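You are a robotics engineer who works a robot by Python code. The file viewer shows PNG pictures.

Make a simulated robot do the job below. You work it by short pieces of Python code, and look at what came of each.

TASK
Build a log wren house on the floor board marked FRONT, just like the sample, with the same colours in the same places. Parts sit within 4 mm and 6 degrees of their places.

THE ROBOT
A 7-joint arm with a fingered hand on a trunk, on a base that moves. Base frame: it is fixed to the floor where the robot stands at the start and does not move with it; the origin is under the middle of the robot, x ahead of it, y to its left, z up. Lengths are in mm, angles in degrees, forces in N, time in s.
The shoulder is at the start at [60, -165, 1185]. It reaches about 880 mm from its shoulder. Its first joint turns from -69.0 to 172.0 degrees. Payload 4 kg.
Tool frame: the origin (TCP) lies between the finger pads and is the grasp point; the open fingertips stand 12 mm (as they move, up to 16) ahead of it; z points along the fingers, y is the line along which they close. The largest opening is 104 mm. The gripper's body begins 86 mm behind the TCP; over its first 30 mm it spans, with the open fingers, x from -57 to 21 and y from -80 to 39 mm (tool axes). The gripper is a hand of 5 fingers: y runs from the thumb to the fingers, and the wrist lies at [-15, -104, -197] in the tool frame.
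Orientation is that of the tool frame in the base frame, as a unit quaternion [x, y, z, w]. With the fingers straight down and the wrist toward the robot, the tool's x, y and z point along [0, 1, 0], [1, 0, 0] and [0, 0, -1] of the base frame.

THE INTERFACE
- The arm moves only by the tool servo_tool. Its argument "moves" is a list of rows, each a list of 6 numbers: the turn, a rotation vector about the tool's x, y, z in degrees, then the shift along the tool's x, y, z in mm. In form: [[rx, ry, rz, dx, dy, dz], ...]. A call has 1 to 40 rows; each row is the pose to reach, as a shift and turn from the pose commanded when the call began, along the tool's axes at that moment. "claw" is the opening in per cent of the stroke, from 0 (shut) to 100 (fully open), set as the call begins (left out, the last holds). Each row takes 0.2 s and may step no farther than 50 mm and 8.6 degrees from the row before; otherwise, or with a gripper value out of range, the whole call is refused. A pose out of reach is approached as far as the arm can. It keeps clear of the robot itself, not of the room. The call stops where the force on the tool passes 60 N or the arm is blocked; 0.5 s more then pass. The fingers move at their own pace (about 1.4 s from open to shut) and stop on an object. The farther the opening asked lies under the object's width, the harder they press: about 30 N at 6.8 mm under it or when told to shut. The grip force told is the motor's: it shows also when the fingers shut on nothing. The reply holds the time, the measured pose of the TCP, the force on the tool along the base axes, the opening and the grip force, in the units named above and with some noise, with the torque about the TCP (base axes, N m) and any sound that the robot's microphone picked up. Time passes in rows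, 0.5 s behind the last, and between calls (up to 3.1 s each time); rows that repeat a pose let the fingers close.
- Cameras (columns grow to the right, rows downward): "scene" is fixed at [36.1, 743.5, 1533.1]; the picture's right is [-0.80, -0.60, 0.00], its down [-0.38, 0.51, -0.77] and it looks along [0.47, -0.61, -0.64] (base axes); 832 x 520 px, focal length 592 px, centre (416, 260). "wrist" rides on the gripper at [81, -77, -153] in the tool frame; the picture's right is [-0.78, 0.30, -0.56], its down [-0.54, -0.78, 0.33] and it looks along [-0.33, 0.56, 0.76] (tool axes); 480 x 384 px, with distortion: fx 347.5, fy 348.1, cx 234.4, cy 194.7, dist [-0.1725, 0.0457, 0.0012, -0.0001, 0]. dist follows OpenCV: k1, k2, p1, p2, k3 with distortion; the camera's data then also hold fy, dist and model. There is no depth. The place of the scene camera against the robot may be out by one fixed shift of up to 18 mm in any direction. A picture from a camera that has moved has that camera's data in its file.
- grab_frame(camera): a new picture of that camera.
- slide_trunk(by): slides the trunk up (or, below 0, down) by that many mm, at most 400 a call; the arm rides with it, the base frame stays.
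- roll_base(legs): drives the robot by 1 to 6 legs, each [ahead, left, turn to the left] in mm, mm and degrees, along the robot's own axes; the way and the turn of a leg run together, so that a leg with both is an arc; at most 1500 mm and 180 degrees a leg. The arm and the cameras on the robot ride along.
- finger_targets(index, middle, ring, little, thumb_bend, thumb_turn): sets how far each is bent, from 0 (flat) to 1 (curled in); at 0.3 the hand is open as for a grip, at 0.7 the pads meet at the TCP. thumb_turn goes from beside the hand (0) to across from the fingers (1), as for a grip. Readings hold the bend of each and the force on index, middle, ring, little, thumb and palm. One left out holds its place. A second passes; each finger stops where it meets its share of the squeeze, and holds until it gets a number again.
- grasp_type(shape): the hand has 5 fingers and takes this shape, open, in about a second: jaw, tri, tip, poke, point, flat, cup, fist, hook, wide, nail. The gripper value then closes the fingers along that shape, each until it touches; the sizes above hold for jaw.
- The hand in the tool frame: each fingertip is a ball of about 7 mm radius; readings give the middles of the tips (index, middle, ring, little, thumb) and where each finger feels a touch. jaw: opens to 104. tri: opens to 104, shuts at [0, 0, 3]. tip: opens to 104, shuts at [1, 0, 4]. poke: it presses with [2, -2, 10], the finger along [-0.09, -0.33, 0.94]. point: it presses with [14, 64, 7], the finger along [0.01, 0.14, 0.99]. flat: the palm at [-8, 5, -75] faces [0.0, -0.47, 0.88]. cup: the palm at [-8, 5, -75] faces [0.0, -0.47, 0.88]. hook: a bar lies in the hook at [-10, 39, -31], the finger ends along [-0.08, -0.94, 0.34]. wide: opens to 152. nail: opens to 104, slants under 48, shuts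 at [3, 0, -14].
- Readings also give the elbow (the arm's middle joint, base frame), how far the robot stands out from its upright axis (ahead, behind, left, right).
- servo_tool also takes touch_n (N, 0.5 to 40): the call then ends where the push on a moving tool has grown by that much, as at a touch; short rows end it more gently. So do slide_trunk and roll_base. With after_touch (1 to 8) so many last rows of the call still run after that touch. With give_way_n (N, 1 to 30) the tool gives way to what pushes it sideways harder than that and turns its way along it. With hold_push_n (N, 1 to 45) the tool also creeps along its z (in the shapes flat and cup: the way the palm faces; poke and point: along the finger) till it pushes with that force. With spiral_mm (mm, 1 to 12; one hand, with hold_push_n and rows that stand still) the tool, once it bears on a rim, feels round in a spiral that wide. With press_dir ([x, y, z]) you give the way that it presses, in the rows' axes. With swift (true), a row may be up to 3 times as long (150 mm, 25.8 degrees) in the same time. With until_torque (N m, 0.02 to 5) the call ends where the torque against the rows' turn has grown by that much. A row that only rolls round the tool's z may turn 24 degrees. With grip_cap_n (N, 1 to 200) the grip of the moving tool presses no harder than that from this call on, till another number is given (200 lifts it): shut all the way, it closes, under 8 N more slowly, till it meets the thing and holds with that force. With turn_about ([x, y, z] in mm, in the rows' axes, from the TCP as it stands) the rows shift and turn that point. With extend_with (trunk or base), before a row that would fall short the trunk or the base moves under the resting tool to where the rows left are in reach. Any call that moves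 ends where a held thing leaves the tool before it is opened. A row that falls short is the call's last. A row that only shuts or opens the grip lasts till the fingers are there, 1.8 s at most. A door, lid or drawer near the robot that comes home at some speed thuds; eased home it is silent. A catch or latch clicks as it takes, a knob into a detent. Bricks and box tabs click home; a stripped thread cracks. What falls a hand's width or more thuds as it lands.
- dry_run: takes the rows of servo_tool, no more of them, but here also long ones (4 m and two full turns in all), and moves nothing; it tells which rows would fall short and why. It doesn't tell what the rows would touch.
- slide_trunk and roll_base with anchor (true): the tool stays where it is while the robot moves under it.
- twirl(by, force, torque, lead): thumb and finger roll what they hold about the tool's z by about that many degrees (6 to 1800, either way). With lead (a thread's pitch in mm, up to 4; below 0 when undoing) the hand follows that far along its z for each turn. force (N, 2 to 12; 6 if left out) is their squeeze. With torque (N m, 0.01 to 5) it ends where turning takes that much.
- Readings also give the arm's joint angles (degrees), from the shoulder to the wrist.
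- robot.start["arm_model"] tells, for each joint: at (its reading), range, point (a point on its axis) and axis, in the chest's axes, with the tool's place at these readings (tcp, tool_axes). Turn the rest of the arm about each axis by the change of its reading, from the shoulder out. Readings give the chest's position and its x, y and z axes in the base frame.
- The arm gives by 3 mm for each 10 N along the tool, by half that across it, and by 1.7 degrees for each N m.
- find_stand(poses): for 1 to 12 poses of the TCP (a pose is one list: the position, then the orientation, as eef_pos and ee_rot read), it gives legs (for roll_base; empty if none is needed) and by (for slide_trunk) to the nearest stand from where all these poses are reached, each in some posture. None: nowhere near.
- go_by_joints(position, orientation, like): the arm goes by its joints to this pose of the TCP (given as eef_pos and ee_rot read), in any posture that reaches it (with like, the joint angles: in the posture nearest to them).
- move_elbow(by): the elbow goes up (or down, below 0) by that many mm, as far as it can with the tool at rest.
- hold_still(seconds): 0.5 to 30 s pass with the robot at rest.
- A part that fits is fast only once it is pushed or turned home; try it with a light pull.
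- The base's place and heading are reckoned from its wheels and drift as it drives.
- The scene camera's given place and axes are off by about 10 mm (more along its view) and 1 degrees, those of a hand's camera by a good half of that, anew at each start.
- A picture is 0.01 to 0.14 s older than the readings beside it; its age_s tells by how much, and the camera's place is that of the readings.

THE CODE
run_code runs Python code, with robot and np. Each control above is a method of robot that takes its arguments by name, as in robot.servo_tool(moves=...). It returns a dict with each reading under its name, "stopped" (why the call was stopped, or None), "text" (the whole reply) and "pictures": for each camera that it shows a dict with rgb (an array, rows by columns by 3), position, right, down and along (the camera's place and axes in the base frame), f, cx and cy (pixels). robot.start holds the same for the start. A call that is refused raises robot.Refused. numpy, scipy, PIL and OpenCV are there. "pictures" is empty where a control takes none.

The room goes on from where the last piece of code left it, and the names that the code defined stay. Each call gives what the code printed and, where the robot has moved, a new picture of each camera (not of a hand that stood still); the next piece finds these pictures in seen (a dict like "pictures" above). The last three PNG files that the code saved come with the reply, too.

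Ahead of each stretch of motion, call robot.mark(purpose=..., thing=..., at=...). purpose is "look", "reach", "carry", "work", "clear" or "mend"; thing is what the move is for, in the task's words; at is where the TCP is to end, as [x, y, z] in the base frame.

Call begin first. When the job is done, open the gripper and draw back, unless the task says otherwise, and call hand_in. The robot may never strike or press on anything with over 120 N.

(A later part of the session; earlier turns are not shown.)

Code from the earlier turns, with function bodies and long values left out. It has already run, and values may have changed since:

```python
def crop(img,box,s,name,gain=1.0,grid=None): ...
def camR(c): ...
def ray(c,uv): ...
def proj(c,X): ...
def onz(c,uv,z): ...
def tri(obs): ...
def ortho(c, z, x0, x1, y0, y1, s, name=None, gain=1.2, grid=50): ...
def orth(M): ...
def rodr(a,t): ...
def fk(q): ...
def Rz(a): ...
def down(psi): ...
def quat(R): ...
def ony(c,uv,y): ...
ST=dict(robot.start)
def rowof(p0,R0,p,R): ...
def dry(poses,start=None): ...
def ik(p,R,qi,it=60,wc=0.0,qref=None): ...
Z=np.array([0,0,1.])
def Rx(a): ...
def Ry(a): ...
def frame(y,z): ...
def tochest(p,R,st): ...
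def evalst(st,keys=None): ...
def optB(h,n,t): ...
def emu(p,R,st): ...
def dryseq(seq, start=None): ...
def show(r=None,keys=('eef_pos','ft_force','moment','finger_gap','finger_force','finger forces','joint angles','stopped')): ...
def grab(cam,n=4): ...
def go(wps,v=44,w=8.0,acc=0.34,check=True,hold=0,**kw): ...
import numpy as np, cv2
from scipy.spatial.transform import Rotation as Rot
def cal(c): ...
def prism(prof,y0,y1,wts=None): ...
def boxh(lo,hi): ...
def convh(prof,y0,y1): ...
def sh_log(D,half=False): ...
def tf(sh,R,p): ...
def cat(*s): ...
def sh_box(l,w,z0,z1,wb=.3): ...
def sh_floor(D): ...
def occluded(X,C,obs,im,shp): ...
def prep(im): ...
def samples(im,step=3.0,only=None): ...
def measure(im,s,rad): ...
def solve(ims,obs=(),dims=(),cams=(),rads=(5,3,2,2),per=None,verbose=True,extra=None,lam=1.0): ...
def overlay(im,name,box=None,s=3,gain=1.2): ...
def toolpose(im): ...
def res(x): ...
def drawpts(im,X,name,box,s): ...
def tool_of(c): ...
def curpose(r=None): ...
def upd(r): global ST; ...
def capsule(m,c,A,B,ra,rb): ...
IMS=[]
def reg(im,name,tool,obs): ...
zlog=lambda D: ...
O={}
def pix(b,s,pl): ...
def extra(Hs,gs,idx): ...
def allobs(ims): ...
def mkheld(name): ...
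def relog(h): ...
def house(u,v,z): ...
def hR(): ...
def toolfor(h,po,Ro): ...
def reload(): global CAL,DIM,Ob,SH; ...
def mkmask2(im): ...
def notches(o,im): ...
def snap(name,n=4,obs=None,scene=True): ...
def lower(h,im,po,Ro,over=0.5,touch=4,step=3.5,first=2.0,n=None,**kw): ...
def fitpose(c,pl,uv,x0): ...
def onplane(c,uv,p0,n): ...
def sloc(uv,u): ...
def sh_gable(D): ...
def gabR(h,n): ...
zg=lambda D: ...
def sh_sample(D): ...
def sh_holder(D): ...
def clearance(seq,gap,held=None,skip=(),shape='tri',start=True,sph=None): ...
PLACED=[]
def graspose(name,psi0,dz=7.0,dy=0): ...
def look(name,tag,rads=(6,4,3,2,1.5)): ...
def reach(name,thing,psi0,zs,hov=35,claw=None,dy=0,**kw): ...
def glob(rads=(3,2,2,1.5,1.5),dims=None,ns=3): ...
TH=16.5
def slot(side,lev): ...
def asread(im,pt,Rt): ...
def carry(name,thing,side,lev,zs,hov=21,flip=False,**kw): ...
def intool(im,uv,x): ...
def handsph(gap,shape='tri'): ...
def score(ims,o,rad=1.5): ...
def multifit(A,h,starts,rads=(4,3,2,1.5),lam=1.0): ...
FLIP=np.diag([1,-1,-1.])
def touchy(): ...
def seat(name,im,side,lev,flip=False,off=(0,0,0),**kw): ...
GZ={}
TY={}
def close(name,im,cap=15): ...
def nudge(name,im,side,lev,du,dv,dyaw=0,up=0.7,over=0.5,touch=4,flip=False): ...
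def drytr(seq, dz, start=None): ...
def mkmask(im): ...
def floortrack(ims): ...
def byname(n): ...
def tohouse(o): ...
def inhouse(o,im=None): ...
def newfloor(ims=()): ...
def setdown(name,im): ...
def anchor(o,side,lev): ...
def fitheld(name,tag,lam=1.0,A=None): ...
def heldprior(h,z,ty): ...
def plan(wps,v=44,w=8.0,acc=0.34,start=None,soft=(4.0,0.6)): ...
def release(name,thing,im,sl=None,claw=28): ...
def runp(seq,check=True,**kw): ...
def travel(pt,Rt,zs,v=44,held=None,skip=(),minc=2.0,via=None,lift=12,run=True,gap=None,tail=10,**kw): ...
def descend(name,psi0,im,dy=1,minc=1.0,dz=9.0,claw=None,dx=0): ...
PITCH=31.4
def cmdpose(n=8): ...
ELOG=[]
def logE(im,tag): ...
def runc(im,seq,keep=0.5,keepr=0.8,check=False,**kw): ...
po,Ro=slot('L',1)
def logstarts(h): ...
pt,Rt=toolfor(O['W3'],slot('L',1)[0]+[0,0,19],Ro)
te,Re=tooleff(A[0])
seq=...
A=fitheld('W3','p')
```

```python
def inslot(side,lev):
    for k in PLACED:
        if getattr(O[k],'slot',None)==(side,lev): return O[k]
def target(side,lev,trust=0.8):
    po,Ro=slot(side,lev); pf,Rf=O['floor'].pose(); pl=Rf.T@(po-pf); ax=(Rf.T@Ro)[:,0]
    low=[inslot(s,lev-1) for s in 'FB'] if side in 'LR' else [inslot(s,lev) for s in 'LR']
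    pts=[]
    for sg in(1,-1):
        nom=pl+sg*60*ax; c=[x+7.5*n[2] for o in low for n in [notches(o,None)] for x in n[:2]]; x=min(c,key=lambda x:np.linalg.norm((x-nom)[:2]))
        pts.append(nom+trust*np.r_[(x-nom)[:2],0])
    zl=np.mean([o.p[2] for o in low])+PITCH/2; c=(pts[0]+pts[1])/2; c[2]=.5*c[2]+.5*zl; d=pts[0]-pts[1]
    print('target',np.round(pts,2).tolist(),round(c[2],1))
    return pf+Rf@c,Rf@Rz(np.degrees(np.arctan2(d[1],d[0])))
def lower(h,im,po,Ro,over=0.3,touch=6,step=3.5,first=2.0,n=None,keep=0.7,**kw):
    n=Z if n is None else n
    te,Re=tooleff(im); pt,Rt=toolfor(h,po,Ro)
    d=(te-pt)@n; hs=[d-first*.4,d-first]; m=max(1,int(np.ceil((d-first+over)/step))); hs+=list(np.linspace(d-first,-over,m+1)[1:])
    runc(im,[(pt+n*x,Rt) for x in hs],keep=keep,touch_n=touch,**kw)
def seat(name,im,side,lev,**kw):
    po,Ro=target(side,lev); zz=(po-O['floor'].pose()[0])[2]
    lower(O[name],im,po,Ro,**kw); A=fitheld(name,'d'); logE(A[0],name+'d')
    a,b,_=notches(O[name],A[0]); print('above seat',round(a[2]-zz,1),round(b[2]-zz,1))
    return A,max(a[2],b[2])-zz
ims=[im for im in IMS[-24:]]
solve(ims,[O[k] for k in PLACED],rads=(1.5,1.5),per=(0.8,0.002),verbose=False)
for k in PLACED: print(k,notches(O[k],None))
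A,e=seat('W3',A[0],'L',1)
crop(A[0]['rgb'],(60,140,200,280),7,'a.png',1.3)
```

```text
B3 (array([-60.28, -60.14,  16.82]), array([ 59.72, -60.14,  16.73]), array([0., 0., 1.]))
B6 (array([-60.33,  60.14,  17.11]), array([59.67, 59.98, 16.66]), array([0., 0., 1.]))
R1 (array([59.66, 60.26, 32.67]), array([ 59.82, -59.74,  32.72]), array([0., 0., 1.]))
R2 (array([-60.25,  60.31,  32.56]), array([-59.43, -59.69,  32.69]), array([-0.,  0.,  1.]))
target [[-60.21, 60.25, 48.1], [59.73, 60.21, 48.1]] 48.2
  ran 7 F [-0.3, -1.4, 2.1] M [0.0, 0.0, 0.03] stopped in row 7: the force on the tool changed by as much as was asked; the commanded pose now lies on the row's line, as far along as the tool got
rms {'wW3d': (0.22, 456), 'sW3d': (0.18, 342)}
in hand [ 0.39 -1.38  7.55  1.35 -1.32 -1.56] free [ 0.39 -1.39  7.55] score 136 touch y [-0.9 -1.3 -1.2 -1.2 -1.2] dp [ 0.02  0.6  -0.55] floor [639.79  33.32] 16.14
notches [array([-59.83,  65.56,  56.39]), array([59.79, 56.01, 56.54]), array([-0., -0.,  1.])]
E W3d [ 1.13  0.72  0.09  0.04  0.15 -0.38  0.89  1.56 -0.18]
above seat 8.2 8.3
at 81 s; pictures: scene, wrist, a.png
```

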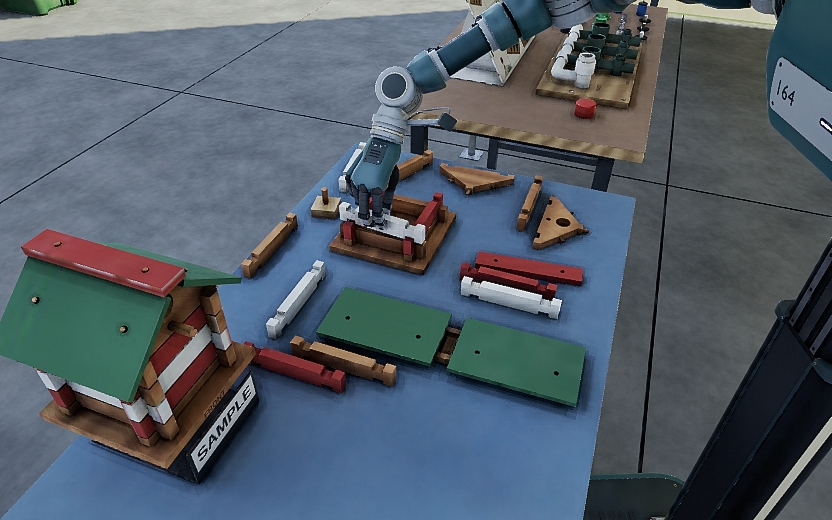

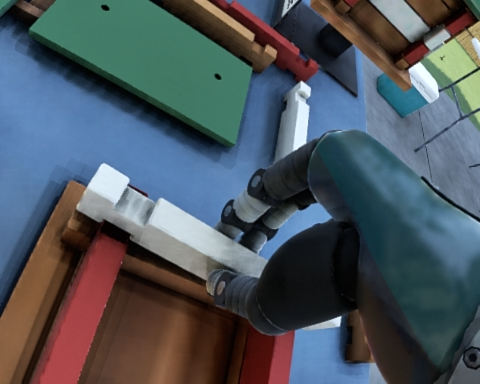

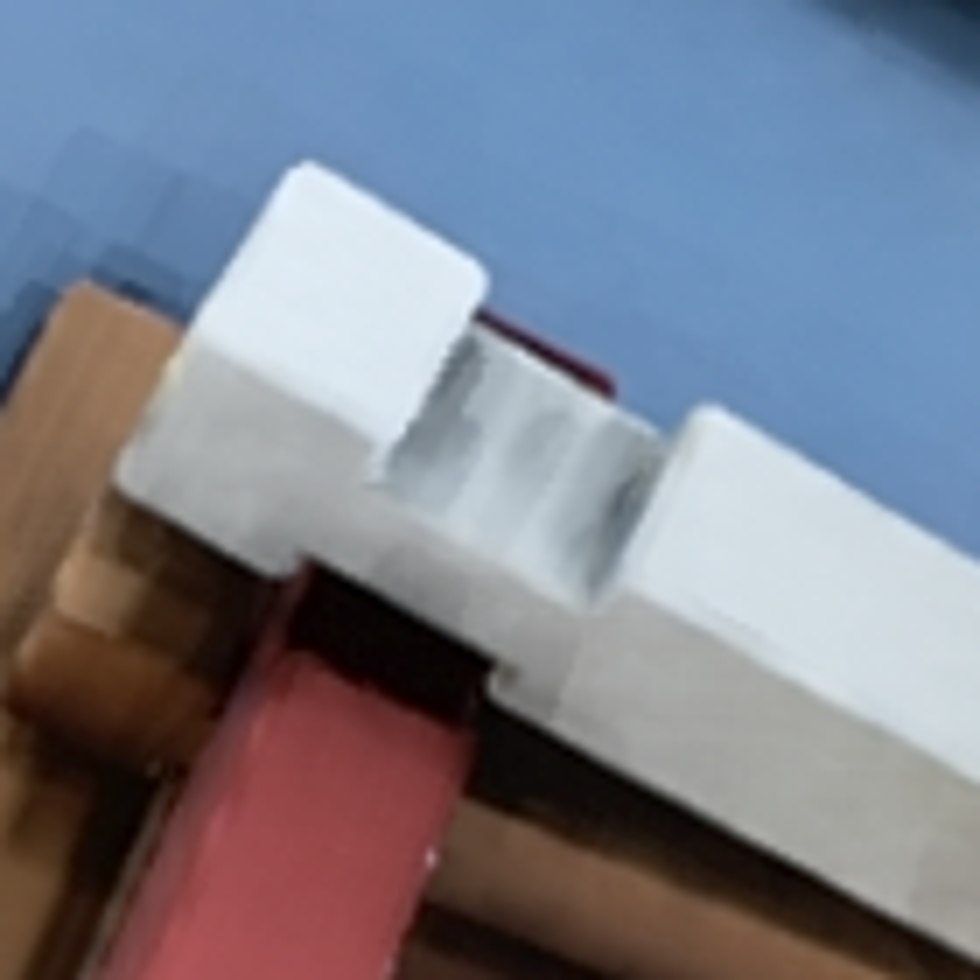

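```python
PITCH=32.; Z0=16.7
def nudge(name,im,side,lev,up=0.6,over=0.3,touch=6,gain=1.0,extra=(0,0,0)):
    h=O[name]; po,Ro=target(side,lev); pc,Rc=h.pose(im); zz=(po-O['floor'].pose()[0])[2]
    yaw=np.degrees(np.arctan2(*(Ro.T@Rc)[[1,0],0])); dy=-gain*yaw+extra[2]; sh=gain*(po-pc)*[1,1,0]+hR()@np.r_[extra[:2],0]
    print('nudge',hR().T@sh,dy)
    p1=pc+sh+[0,0,up]; R1=Rz(dy)@Rc; pe=np.r_[p1[:2],po[2]-over]; Re=Rz(yaw+dy)@Ro
    seq=[(pc+sh/2+[0,0,up],Rz(dy/2)@Rc)] if abs(dy)>2 else []
    seq+=[(p1,R1)]; m=max(2,int(np.ceil((p1[2]-pe[2])/2.5)))
    for t in np.arange(1,m+1)/m: seq.append((p1*(1-t)+pe*t,Rot.from_rotvec(min(1,1.3*t)*Rot.from_matrix(Re@R1.T).as_rotvec()).as_matrix()@R1))
    robot.mark(purpose='mend',thing={'W':'white','R':'red','B':'brown'}[name[0]]+' log',at=toolfor(h,*seq[-1])[0].tolist())
    runc(im,[toolfor(h,*s) for s in seq],keep=0.9,keepr=0.9,touch_n=touch)
    A=fitheld(name,'e'); logE(A[0],name+'e'); a,b,_=notches(O[name],A[0]); print('above seat',round(a[2]-zz,1),round(b[2]-zz,1))
    return A,max(a[2],b[2])-zz
A,e=nudge('W3',A[0],'L',1); print(ST['fingertips'],ST['finger forces'])
```

```text
target [[-60.21, 60.25, 48.7], [59.73, 60.21, 48.7]] 48.7
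nudge [-0.22 -0.55  0.  ] 4.544337596835918
  ran 6 F [0.0, 0.1, 0.0] M [0.04, 0.0, 0.0] stopped in row 6: the force on the tool changed by as much as was asked; the commanded pose now lies on the row's line, as far along as the tool got
rms {'wW3e': (0.22, 456), 'sW3e': (0.18, 345)}
in hand [ 0.51 -1.28  7.77  1.8  -0.68 -1.1 ] free [ 0.5  -1.28  7.74] score 142 touch y [-0.9 -1.3 -1.2 -1.2 -1.2 -1.2] dp [-0.45 -0.26 -0.69] floor [639.77  33.08] 16.02
notches [array([-60.43,  61.38,  55.81]), array([59.56, 60.7 , 54.46]), array([0.01, 0.01, 1.  ])]
E W3e [ 0.91  1.34 -0.68 -0.22  0.14 -0.27  1.89  1.43 -1.03]
above seat 7.1 5.8
[[8.4, 10.8, 3.8], [-8.9, 12.2, 3.5], [-24.5, -3.5, -66.5], [-37.4, -5.2, -70.2], [-0.9, -14.3, 2.8]] [7.5, 6.0, 0.1, 0.0, 13.4, 0.1]
at 82 s; pictures: scene, wrist
```

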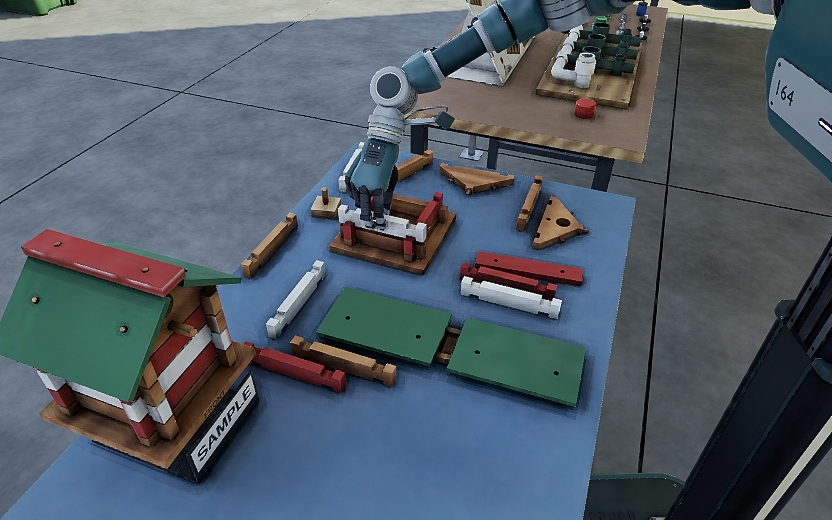

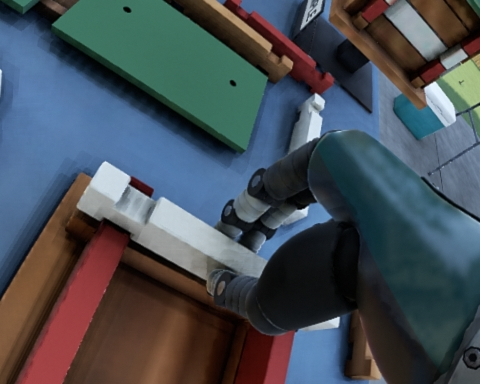

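```python
A,e=nudge('W3',A[0],'L',1,extra=(0,-0.3,0.1)); print(ST['fingertips'],ST['finger forces'])
```

```text
target [[-60.21, 60.25, 48.7], [59.73, 60.21, 48.7]] 48.7
nudge [ 0.2 -1.1  0. ] 0.40784793639523365
  ran 4 F [0.5, -0.2, 0.5] M [-0.01, 0.02, 0.01] stopped in row 4: the force on the tool changed by as much as was asked; the commanded pose now lies on the row's line, as far along as the tool got
rms {'wW3e': (0.22, 454), 'sW3e': (0.18, 344)}
in hand [ 0.68 -1.29  7.45  2.4   2.6  -1.73] free [ 0.72 -1.28  7.44] score 134 touch y [-0.9 -1.3 -1.2 -1.2 -1.2 -1.2 -1.7] dp [-0.   -0.1  -0.34] floor [639.67  32.84] 15.98
notches [array([-59.89,  58.07,  56.71]), array([59.88, 59.87, 49.44]), array([0.06, 0.01, 1.  ])]
E W3e [ 1.14 -0.11 -0.5  -0.01  0.27 -0.22  1.24 -0.1  -0.88]
above seat 8.0 0.8
[[8.4, 10.8, 3.8], [-8.9, 12.2, 3.5], [-24.5, -3.5, -66.5], [-37.4, -5.2, -70.2], [-0.9, -14.3, 2.8]] [7.7, 5.9, 0.0, 0.1, 13.7, 0.1]
at 84 s; pictures: scene, wrist
```

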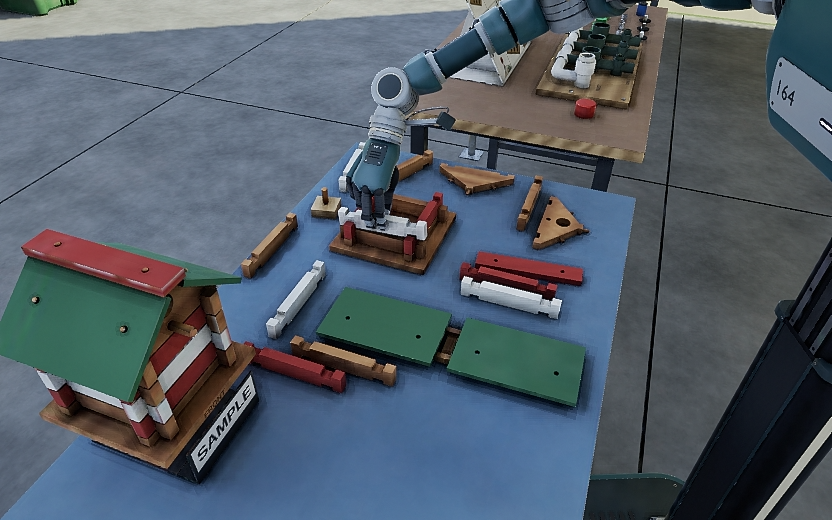

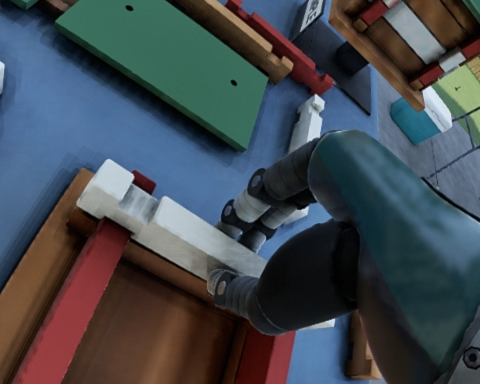

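```python
def slidein(name,im,side,lev,beyond=1.25,press=1.0,touch=12,over=0.3):
    h=O[name]; po,Ro=target(side,lev); pc,Rc=h.pose(im); zz=(po-O['floor'].pose()[0])[2]
    yaw=np.degrees(np.arctan2(*(Ro.T@Rc)[[1,0],0])); sh=(po-pc)*[1,1,0]; dz=po[2]-over-pc[2]
    print('slide',hR().T@sh,-yaw,dz); tilt=Rot.from_matrix(Rz(yaw)@Ro@Rc.T).as_rotvec(); seq=[]
    prof=[(.3,-press,.1),(.65,-press-.2,.2),(1,-press-.5,.3),(beyond,-press-1,.45)]
    z0=-press-1; m=max(1,int(np.ceil((z0-dz)/2.2)))
    prof+=[(beyond+(1-beyond)*t,z0+(dz-z0)*t,.45+.55*t) for t in np.arange(1,m+1)/m]
    for a,z,t in prof: seq.append((pc+a*sh+[0,0,max(z,dz)],Rz(-a*yaw)@Rot.from_rotvec(t*tilt).as_matrix()@Rc))
    robot.mark(purpose='mend',thing={'W':'white','R':'red','B':'brown'}[name[0]]+' log',at=toolfor(h,*seq[-1])[0].tolist())
    runc(im,[toolfor(h,*s) for s in seq],keep=1,keepr=1,touch_n=touch)
    A=fitheld(name,'e'); logE(A[0],name+'e'); a,b,_=notches(O[name],A[0]); print('above seat',round(a[2]-zz,1),round(b[2]-zz,1))
    return A,max(a[2],b[2])-zz
A,e=slidein('W3',A[0],'L',1); print(ST['fingertips'],ST['finger forces'])
```

```text
target [[-60.21, 60.25, 48.7], [59.73, 60.21, 48.7]] 48.7
slide [-0.23  1.27  0.  ] -0.8785276334544903 -4.699443435085755
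  ran 6 F [-0.5, -1.4, 7.3] M [0.0, 0.03, -0.01] 
rms {'wW3e': (0.23, 441), 'sW3e': (0.18, 343)}
in hand [ 0.67 -1.37  6.08  3.08  6.03 -2.73] free [ 0.72 -1.35  6.12] score 124 touch y [-0.9 -1.3 -1.2 -1.2 -1.2 -1.2 -1.7 -1. ] dp [ 0.91 -0.26 -0.33] floor [639.25  33.37] 16.05
notches [array([-60.04,  58.51,  56.3 ]), array([59.72, 60.52, 49.08]), array([0.06, 0.01, 1.  ])]
E W3e [ 0.91  0.05  2.46  0.02  0.28 -0.17  0.49 -0.1   1.63]
above seat 7.6 0.4
[[9.2, 11.8, 4.1], [-8.9, 12.4, 3.2], [-24.5, -3.5, -66.5], [-37.4, -5.2, -70.2], [-0.8, -13.9, 3.3]] [8.0, 6.7, 0.0, 0.0, 15.8, 0.0]
at 86 s; pictures: scene, wrist
```

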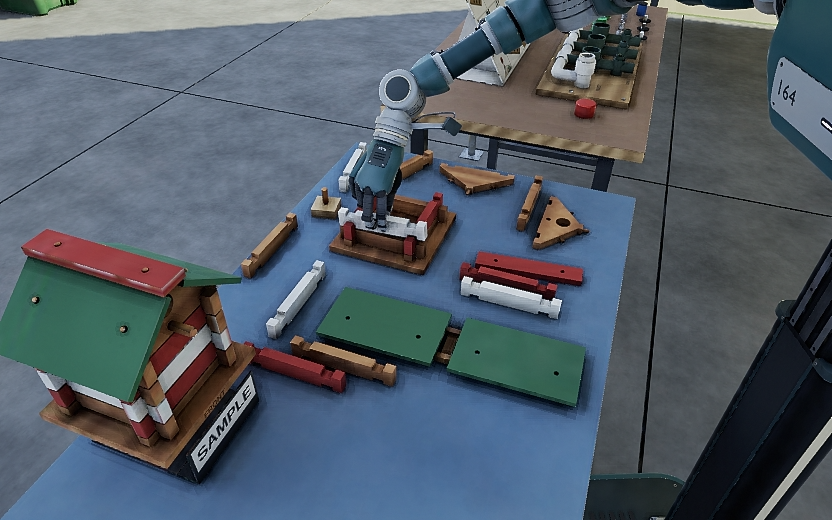

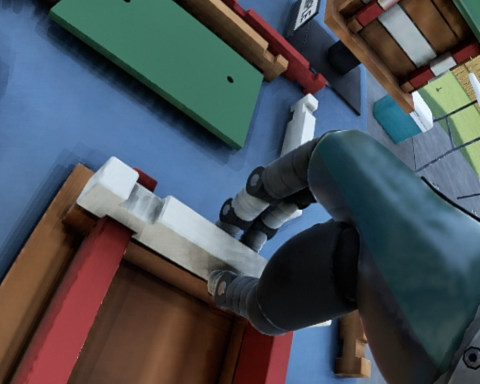

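```python
def runc(im,seq,keep=0.5,keepr=0.8,check=False,E=None,**kw):
    if 'cmd' not in im: logE(im,im['name'])
    pc,Rc=im['cmd']; te,Re=tooleff(im)
    p0=pc+(keep*(te-pc) if E is None else Rz(TH)@np.array(E,float)); R0=Rot.from_rotvec(keepr*Rot.from_matrix(Re@Rc.T).as_rotvec()).as_matrix()@Rc
    rows=[rowof(p0,R0,p,R) for p,R in seq]
    if check:
        t=robot.dry_run(moves=rows)['text'].split('\n')[0]; assert t.startswith('every'),t
    r=upd(robot.servo_tool(moves=rows,**kw)); print('  ran',len(rows),'F',ST['ft_force'],'M',ST['moment'],ST['stopped'] or '')
    return r
h=O['W3']; pc,Rc=h.pose(A[0]); po,Ro=target('L',1)
Rn=Rot.from_rotvec(.45*Rot.from_matrix(Rz(np.degrees(np.arctan2(*(Ro.T@Rc)[[1,0],0])))@Ro@Rc.T).as_rotvec()).as_matrix()@Rc
pn=np.r_[pc[:2],po[2]+6.8]+0.3*hR()[:,1]
runc(A[0],[toolfor(h,(pc+pn)/2,Rc),toolfor(h,pn,Rn)],E=(0.95,0,-0.4))
A=fitheld('W3','e'); logE(A[0],'W3f'); print(ST['fingertips'],ST['finger forces'])
```

```text
target [[-60.21, 60.25, 48.7], [59.73, 60.21, 48.7]] 48.7
  ran 2 F [0.1, 0.2, -0.1] M [0.03, 0.03, 0.0] 
rms {'wW3e': (0.25, 425), 'sW3e': (0.18, 344)}
in hand [ 0.7  -1.25  6.83  1.9   4.09 -2.41] free [ 0.7  -1.24  6.84] score 119 touch y [-0.9 -1.3 -1.2 -1.2 -1.2 -1.2 -1.7 -1.  -1.7] dp [-0.01  0.26  0.19] floor [639.2   33.41] 16.35
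notches [array([-60.57,  59.52,  53.59]), array([59.43, 60.58, 53.57]), array([ 0.  , -0.01,  1.  ])]
E W3f [ 0.34  0.09 -1.46 -0.25  0.26 -0.    0.21  0.33 -1.1 ]
[[9.2, 11.8, 4.1], [-8.9, 12.4, 3.2], [-24.5, -3.5, -66.5], [-37.4, -5.2, -70.2], [-0.8, -13.9, 3.3]] [7.7, 6.6, 0.1, 0.0, 14.1, 0.1]
at 86 s; pictures: scene, wrist
```

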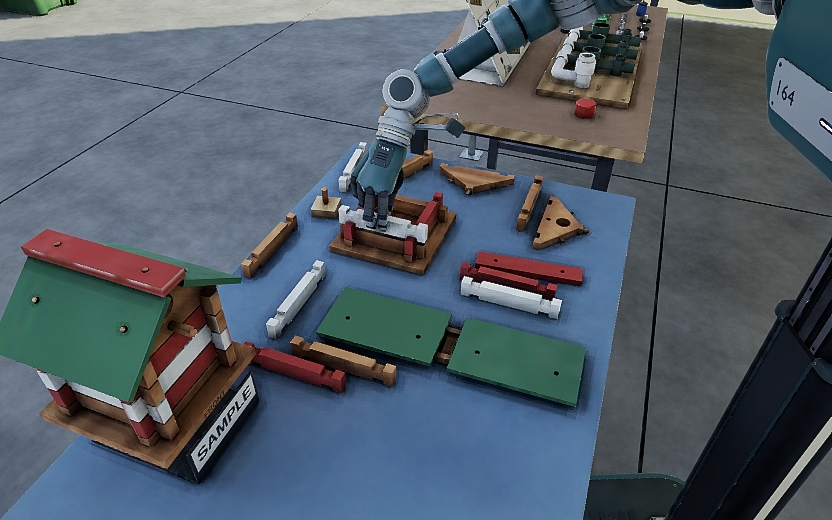

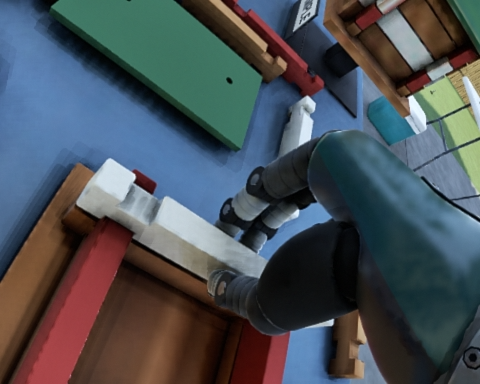

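```python
h=O['W3']; pc,Rc=h.pose(A[0]); dzz=pc[2]-po[2]
runc(A[0],[toolfor(h,pc-[0,0,dzz*t]+0.2*hR()[:,1],Rc) for t in(.5,.95)],keep=1,keepr=1,touch_n=6)
A=release('W3','white log',A[0],('L',1),claw=25)
assert abs(O['W3'].p[2]-48.7)<2
A,d=reach('W4','white log',107,950,dy=3,hov=33); logE(A[0],'W4a')
solve(A,[O['W4'],O['R4']],rads=(2,1.5),per=(0.7,0.002))
for k in('W4','R4'): print(k,(Rz(-TH)@O[k].pose()[0]),O[k].yaw())
overlay(A[0],'a.png',(0,60,400,384),3.5,1.3)
```

```text
ran 2 F [-0.5, -0.2, -0.5] M [-0.01, -0.02, -0.05] 
rms {'wW3r': (0.25, 394), 'sW3r': (0.19, 333)}
W3 seated [array([-60.6,  59.2,  48.6]), array([59.4, 59.4, 48.7]), array([-0., -0.,  1.])] F [0.4, -0.6, -0.1]
clear {'W3': (3.7, 0.8, 10), 'W4': (16.6, 12.0, 10), 'R4': (16.8, 12.0, 10), 'B6': (19.7, 0.2, 10)}
  ran 12 rows; exec err uvz [ 1.4 -0.7  0.7] [ 0.09 -0.03 -0.01] F [0.2, -0.3, 0.5] q [  52.   71. -105.  114.   69.  -16.  -24.] 
rms {'wW4a': (0.16, 87), 'sW4a': (0.18, 15)}
W4 moved [0.  0.1 0. ] 0.1 sd [0.13 0.12 0.  ]
E W4a [ 0.75  0.09  0.27 -0.19  0.3   0.03  1.37 -0.54  0.3 ]
rms {'wW4a': (0.18, 297), 'sW4a': (0.2, 320)}
W4 [367.41 -39.76 834.81] 17.17673116325662
R4 [381.36 -75.02 834.81] 16.627656143081037
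at 91 s; pictures: scene, wrist, a.png
```

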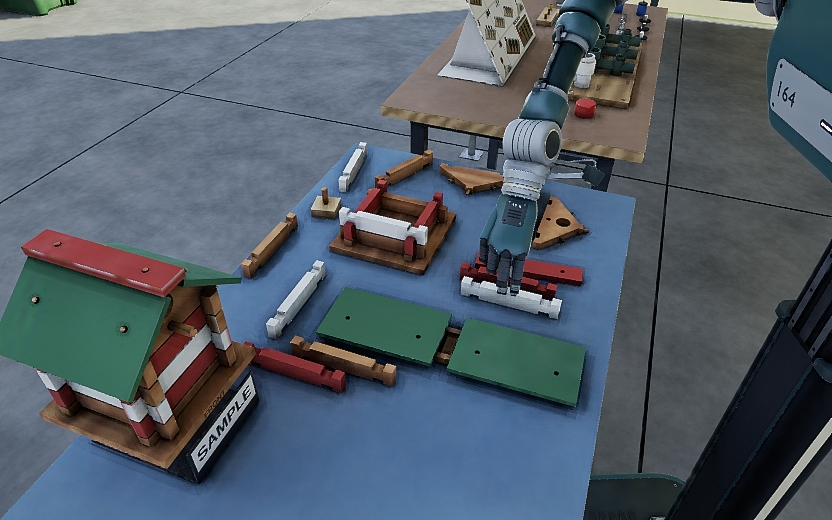

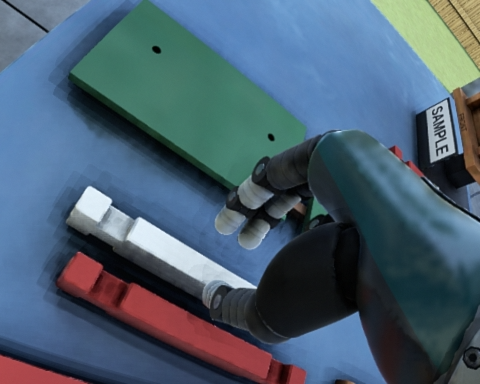

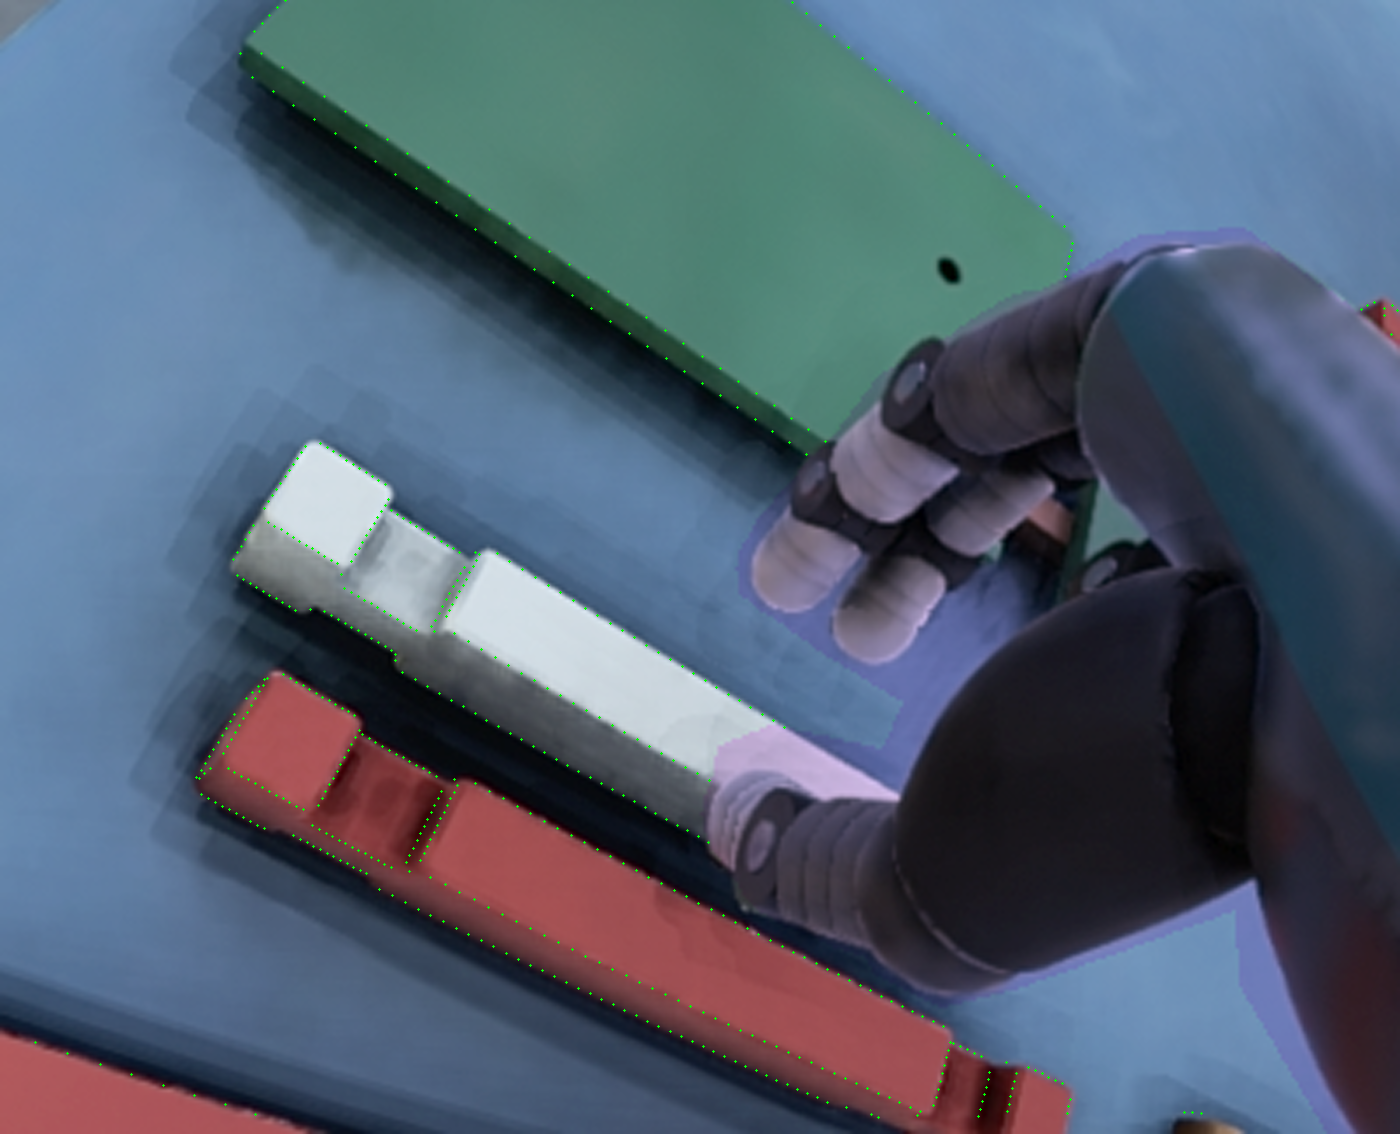

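```python
def descend(name,psi0,im,dy=1,minc=1.0,dz=9.0,claw=None,dx=0,**kw):
    pg,Rg=graspose(name,psi0,dy=dy,dz=dz); pg=pg+dx*Rg[:,0]; st=tooleff(im); hgt=st[0][2]-pg[2]
    seq=plan([(pg+[0,0,hgt*.8],Rg),(pg+[0,0,hgt*.4],Rg),(pg,Rg)],v=14,start=st,acc=.6,soft=(4,.8))
    cl=clearance(seq,ST['finger_gap'] if claw is None else claw*1.04); print('clear',{k:a for k,(a,b,c) in cl.items()}); assert min(v[0] for v in cl.values())>=minc
    if claw is not None: kw['claw']=claw
    r=runc(im,seq,keep=.7,check=True,**kw); print(ST['finger forces'],ST['finger_gap'])
    A,d=look(name,'g',rads=(4,3,2,1.5)); te,Re=tooleff(A[0]); e=Re.T@(O[name].pose()[0]-te); print('in tool',e.round(1))
    assert abs(e[0]+dx)<8 and abs(e[1]+dy)<4 and abs(e[2]-dz)<3.5 and max(ST['finger forces'])<1.5,'not in place'
    return A
A=descend('W4',107,A[0],dy=3.5,dz=13,minc=-0.5); h=close('W4',A[0],cap=12)
A=carry('W4','white log','R',1,950,hov=18.5); logE(A[0],'W4p')
overlay(A[0],'a.png',(0,60,400,384),3.5,1.3)
```

```text
clear {'R4': 0.3, 'W4': 1.8, 'table': 16.8, 'G2': 38.7}
  ran 4 F [-0.8, 0.1, 0.3] M [0.0, 0.01, 0.02] 
[0.1, 0.0, 0.0, 0.1, 0.1, 0.0] 25.2
rms {'wW4g': (0.2, 90), 'sW4g': (0.19, 11)}
W4 moved [-0.  0.  0.] 0.0 sd [0.11 0.1  0.  ]
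in tool [ 0.4 -3.3 12. ]
grip 12.0 [5.9, 4.3, 0.0, 0.1, 10.1, 0.0] [[10.3, 6.5, 4.1], [-8.6, 8.3, 3.4], None, None, [0.0, -9.0, 3.2]] F [0.1, -0.9, 0.4]
in hand [ 0.36 -0.99 11.5   4.43 -0.3  -1.98] score 101 z before 12.0
clear {'R1': (4.8, 13.0, 71), 'R2': (4.8, 13.0, 74), 'R4': (5.0, 0.2, 11), 'table': (18.7, 0.2, 5)}
  ran 13 rows; exec err uvz [0.9 0.9 1.1] [-0.28 -0.12 -0.16] F [0.4, 0.4, -0.4] q [  54.   65.  -86.   54.  144.  -59. -104.] 
rms {'wW4p': (0.29, 530), 'sW4p': (0.21, 341)}
in hand [ 0.16 -1.39 11.25  5.31 -1.08 -2.53] free [ 0.19 -1.61 10.48] score 126 touch y [-0.8 -1.2] dp [-0.83  0.51  0.09] floor [638.94  33.29] 16.2
notches [array([-59.43, -59.77,  67.04]), array([ 60.55, -58.87,  68.59]), array([-0.01,  0.02,  1.  ])]
E W4p [ 0.82  0.03 -2.65 -0.29  0.32 -0.31  1.39  0.3  -1.94]
at 97 s; pictures: scene, wrist, a.png
```

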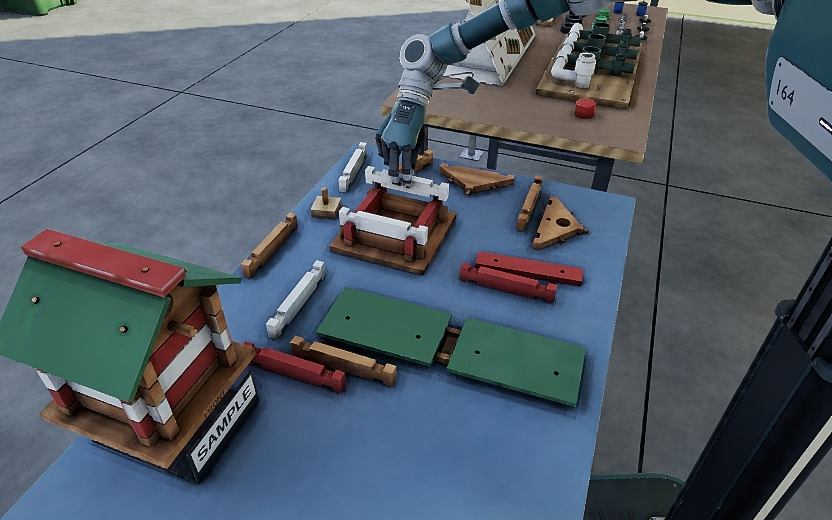

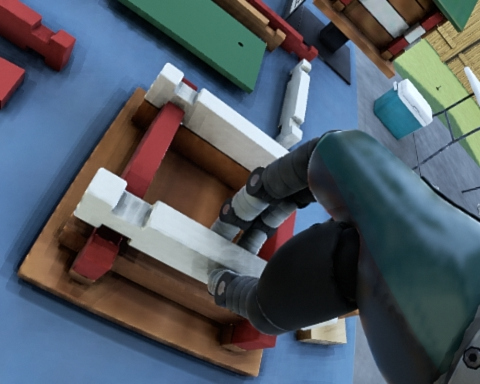

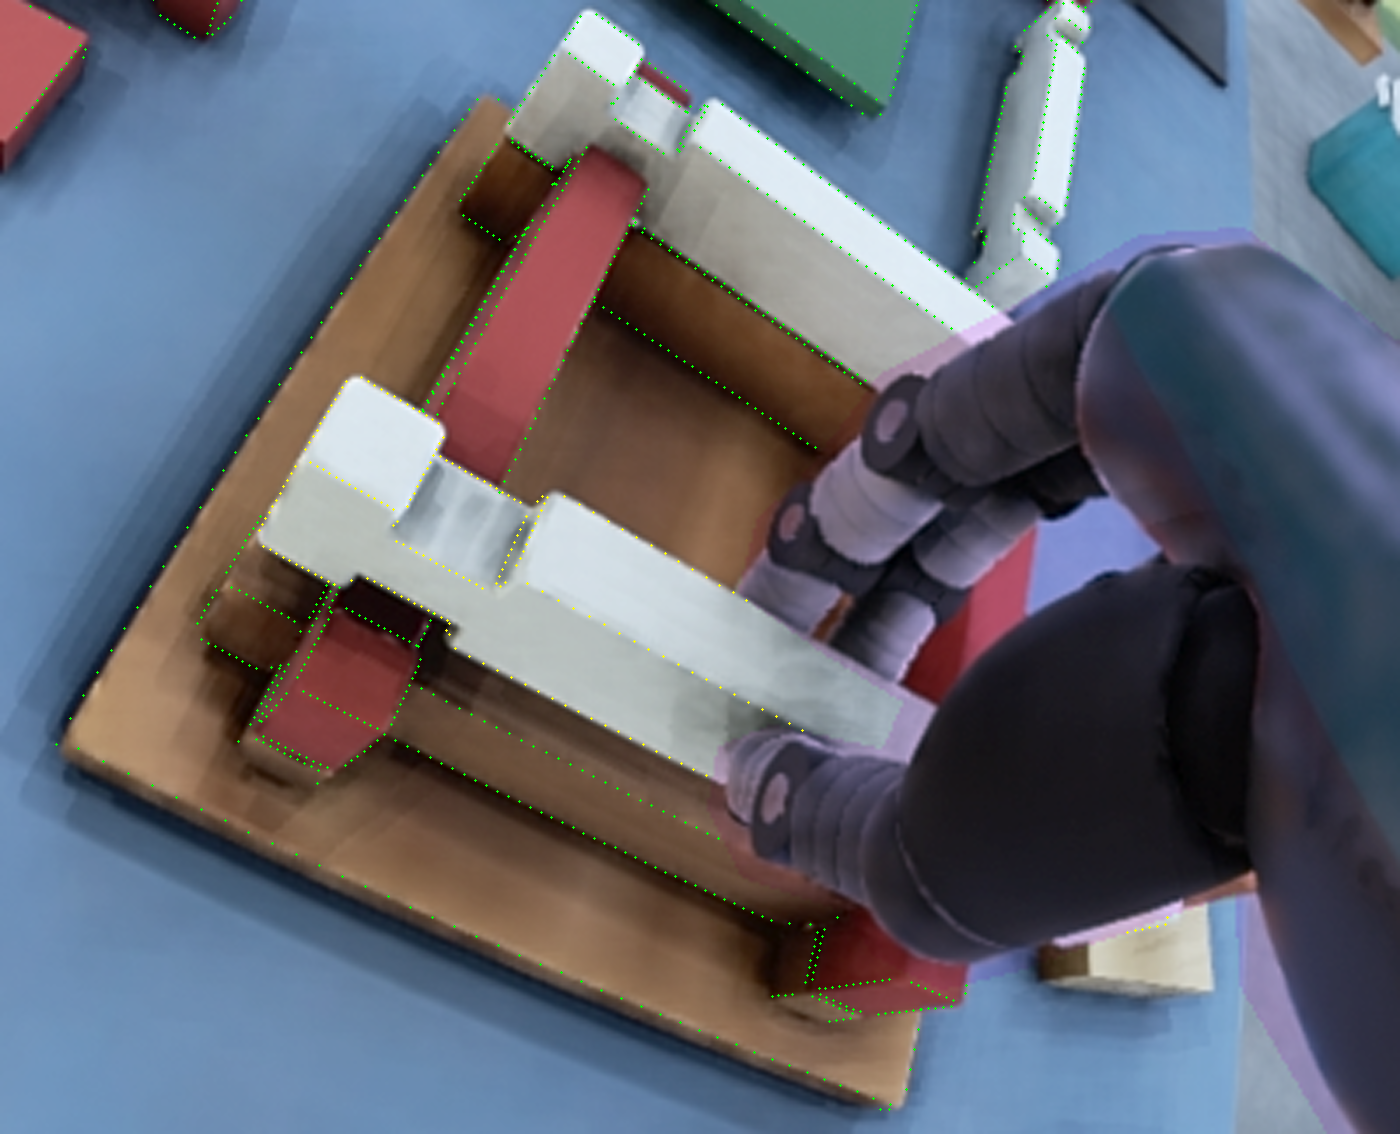

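```python
def since():
    i=max(i for i,im in enumerate(IMS) if im['cam']=='wrist' and im['name'].endswith('r')); return IMS[i:]
def refit(A,name,verbose=True,rads=(3,2,1.5,1.5)):
    ims=since(); f=O['floor']; h=O[name]
    for im in ims: im['obs']=[f if o.kind=='floor' else o for o in im['obs']]
    ex=heldprior(h,GZ[name],np.mean(TY[name][-2:])) if h.kind=='log' else None
    solve(ims,[O[k] for k in PLACED]+[f,h],rads=rads,per=(0.7,0.002),extra=ex,verbose=verbose)
    if verbose:
        for k in PLACED[-4:]: print(' ',k,[x.round(1) for x in notches(O[k],None)[:2]])
        print('floor',f.p[:2],round(f.yaw(),2),'in hand',relog(h),'notches',[x.round(2) for x in notches(h,A[0])],'dp',A[0]['dp'][:3])
refit(A,'W4',rads=(4,3,2,1.5,1.5))
overlay(A[0],'a.png',(0,60,400,384),3.5,1.3)
```

```text
rms {'wW3r': (0.2, 422), 'sW3r': (0.18, 336), 'wW4a': (0.19, 297), 'sW4a': (0.18, 329), 'wW4g': (0.2, 263), 'sW4g': (0.19, 313), 'wW4c': (0.19, 329), 'wW4p': (0.21, 601), 'sW4p': (0.19, 352)}
  B6 [array([-60.1,  60. ,  19.1]), array([59.9, 59.9, 19.1])]
  R1 [array([59.6, 59.9, 32.5]), array([ 59.9, -60.1,  32.5])]
  R2 [array([-60.8,  60.2,  32.5]), array([-60.2, -59.8,  32.5])]
  W3 [array([-61.2,  59.8,  48.9]), array([58.8, 59.8, 49. ])]
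floor [639.43  33.33] 16.35 in hand [ 0.15 -1.35 11.36  5.37 -1.13 -2.5 ] notches [array([-60.12, -59.57,  67.53]), array([ 59.86, -58.99,  69.35]), array([-0.02,  0.02,  1.  ])] dp [-0.57  0.01 -0.47]
at 97 s; pictures: a.png
```

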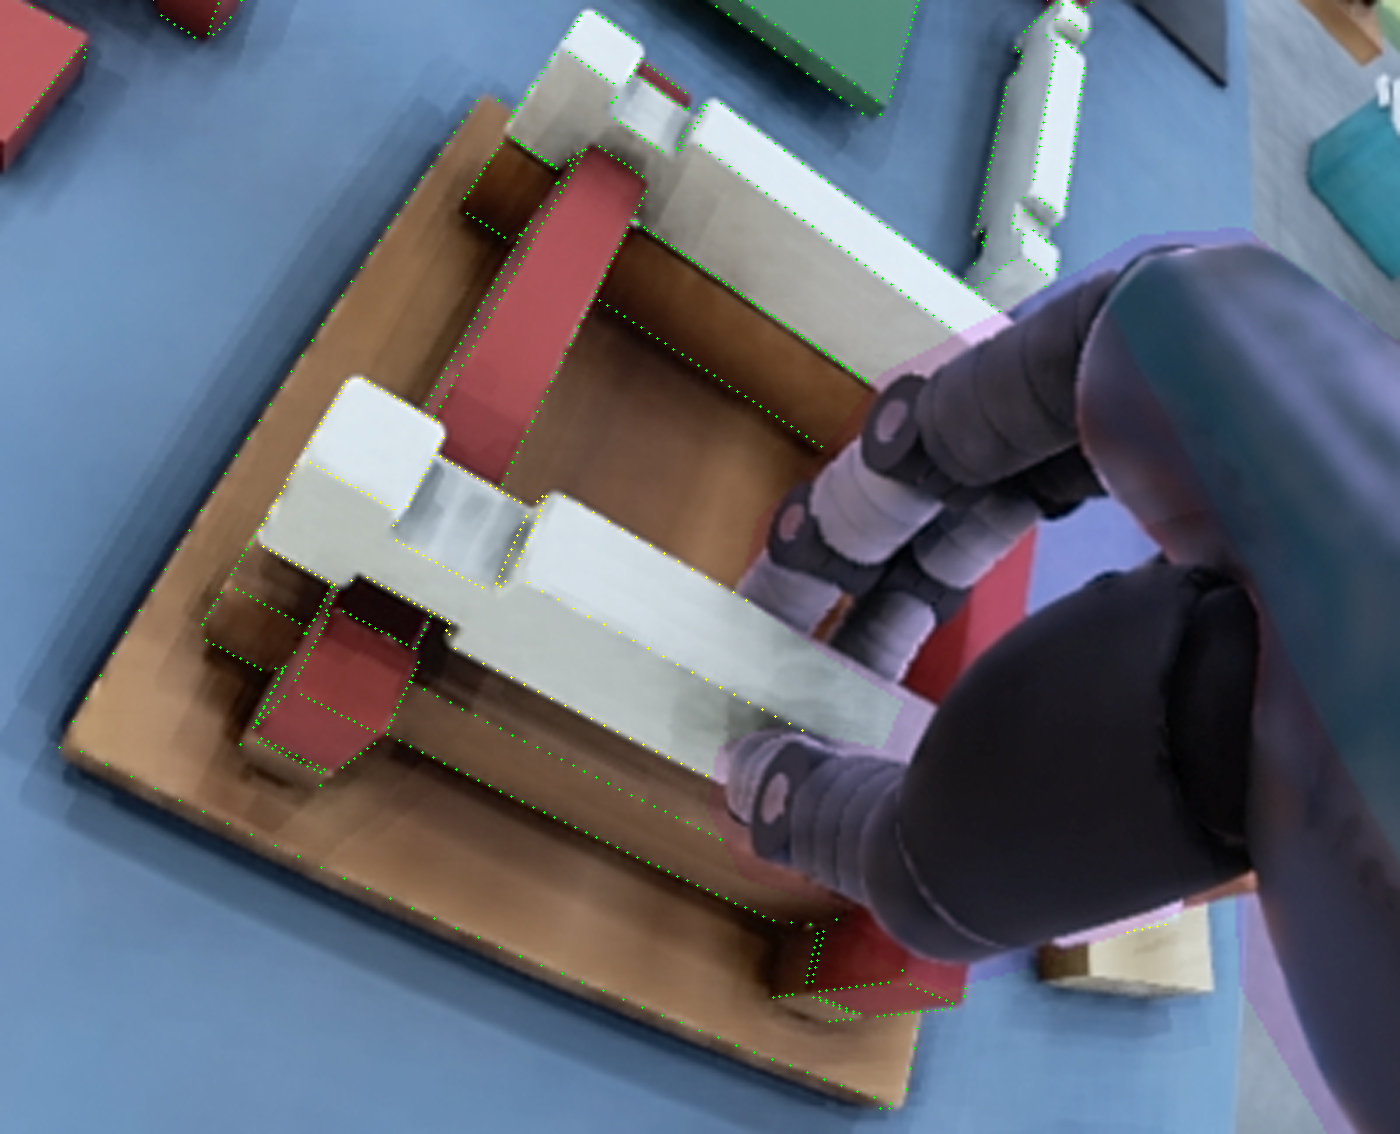

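```python
def cover():
    for k in PLACED:
        o=O[k]
        if hasattr(o,'slot') and inslot(o.slot[0],o.slot[1]+1) is not None and o.fit: o.fit=False; o.p,o.R=o.anchor[0].copy(),o.anchor[1].copy()
for k in PLACED: anchor(O[k],*O[k].slot)
cover()
def refit(A,name,verbose=True,rads=(3,2,1.5,1.5)):
    ims=since(); f=O['floor']; h=O[name]
    for im in ims: im['obs']=[f if o.kind=='floor' else o for o in im['obs']]
    ex=heldprior(h,GZ[name],np.mean(TY[name][-2:])) if h.kind=='log' else None
    solve(ims,[O[k] for k in PLACED if O[k].fit]+[f,h],rads=rads,per=(0.7,0.002),extra=ex,verbose=False)
    if verbose:
        print(' '.join(k+str([x.round(1).tolist() for x in notches(O[k],None)[:2]]) for k in PLACED[-4:]))
        print('floor',f.p[:2],round(f.yaw(),2),'in hand',relog(h),'notches',[x.round(2) for x in notches(h,A[0])],'dp',A[0]['dp'][:3])
refit(A,'W4')
A,e=seat('W4',A[0],'R',1,touch=4,keep=0.85)
```

```text
B6[[-60.0, 60.0, 16.7], [60.0, 60.0, 16.7]] R1[[59.5, 59.9, 32.5], [59.8, -60.1, 32.6]] R2[[-60.8, 60.1, 32.6], [-60.3, -59.9, 32.5]] W3[[-61.2, 59.8, 48.9], [58.8, 59.8, 49.0]]
floor [639.45  33.36] 16.35 in hand [ 0.15 -1.35 11.35  5.36 -1.12 -2.51] notches [array([-60.13, -59.58,  67.56]), array([ 59.86, -58.99,  69.37]), array([-0.02,  0.02,  1.  ])] dp [-0.54 -0.   -0.46]
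target [[-60.18, -59.9, 48.7], [59.86, -60.07, 48.7]] 48.6
  ran 8 F [-0.9, -1.1, 0.6] M [0.04, -0.01, 0.03] stopped in row 8: the force on the tool changed by as much as was asked; the commanded pose now lies on the row's line, as far along as the tool got
rms {'wW4d': (0.22, 583), 'sW4d': (0.19, 341)}
in hand [ 0.42 -1.6  10.52  4.99 -1.43  0.84] free [ 0.42 -1.61 10.49] score 136 touch y [-0.8 -1.2 -0.6] dp [ 0.19 -0.62  0.78] floor [639.41  33.19] 16.33
notches [array([-60.21, -56.55,  56.06]), array([ 59.58, -63.55,  56.69]), array([-0.01, -0.01,  1.  ])]
E W4d [ 0.65  0.03 -1.02  0.15  0.01 -0.15  0.62 -0.91 -0.76]
above seat 7.4 8.1
at 99 s; pictures: scene, wrist
```

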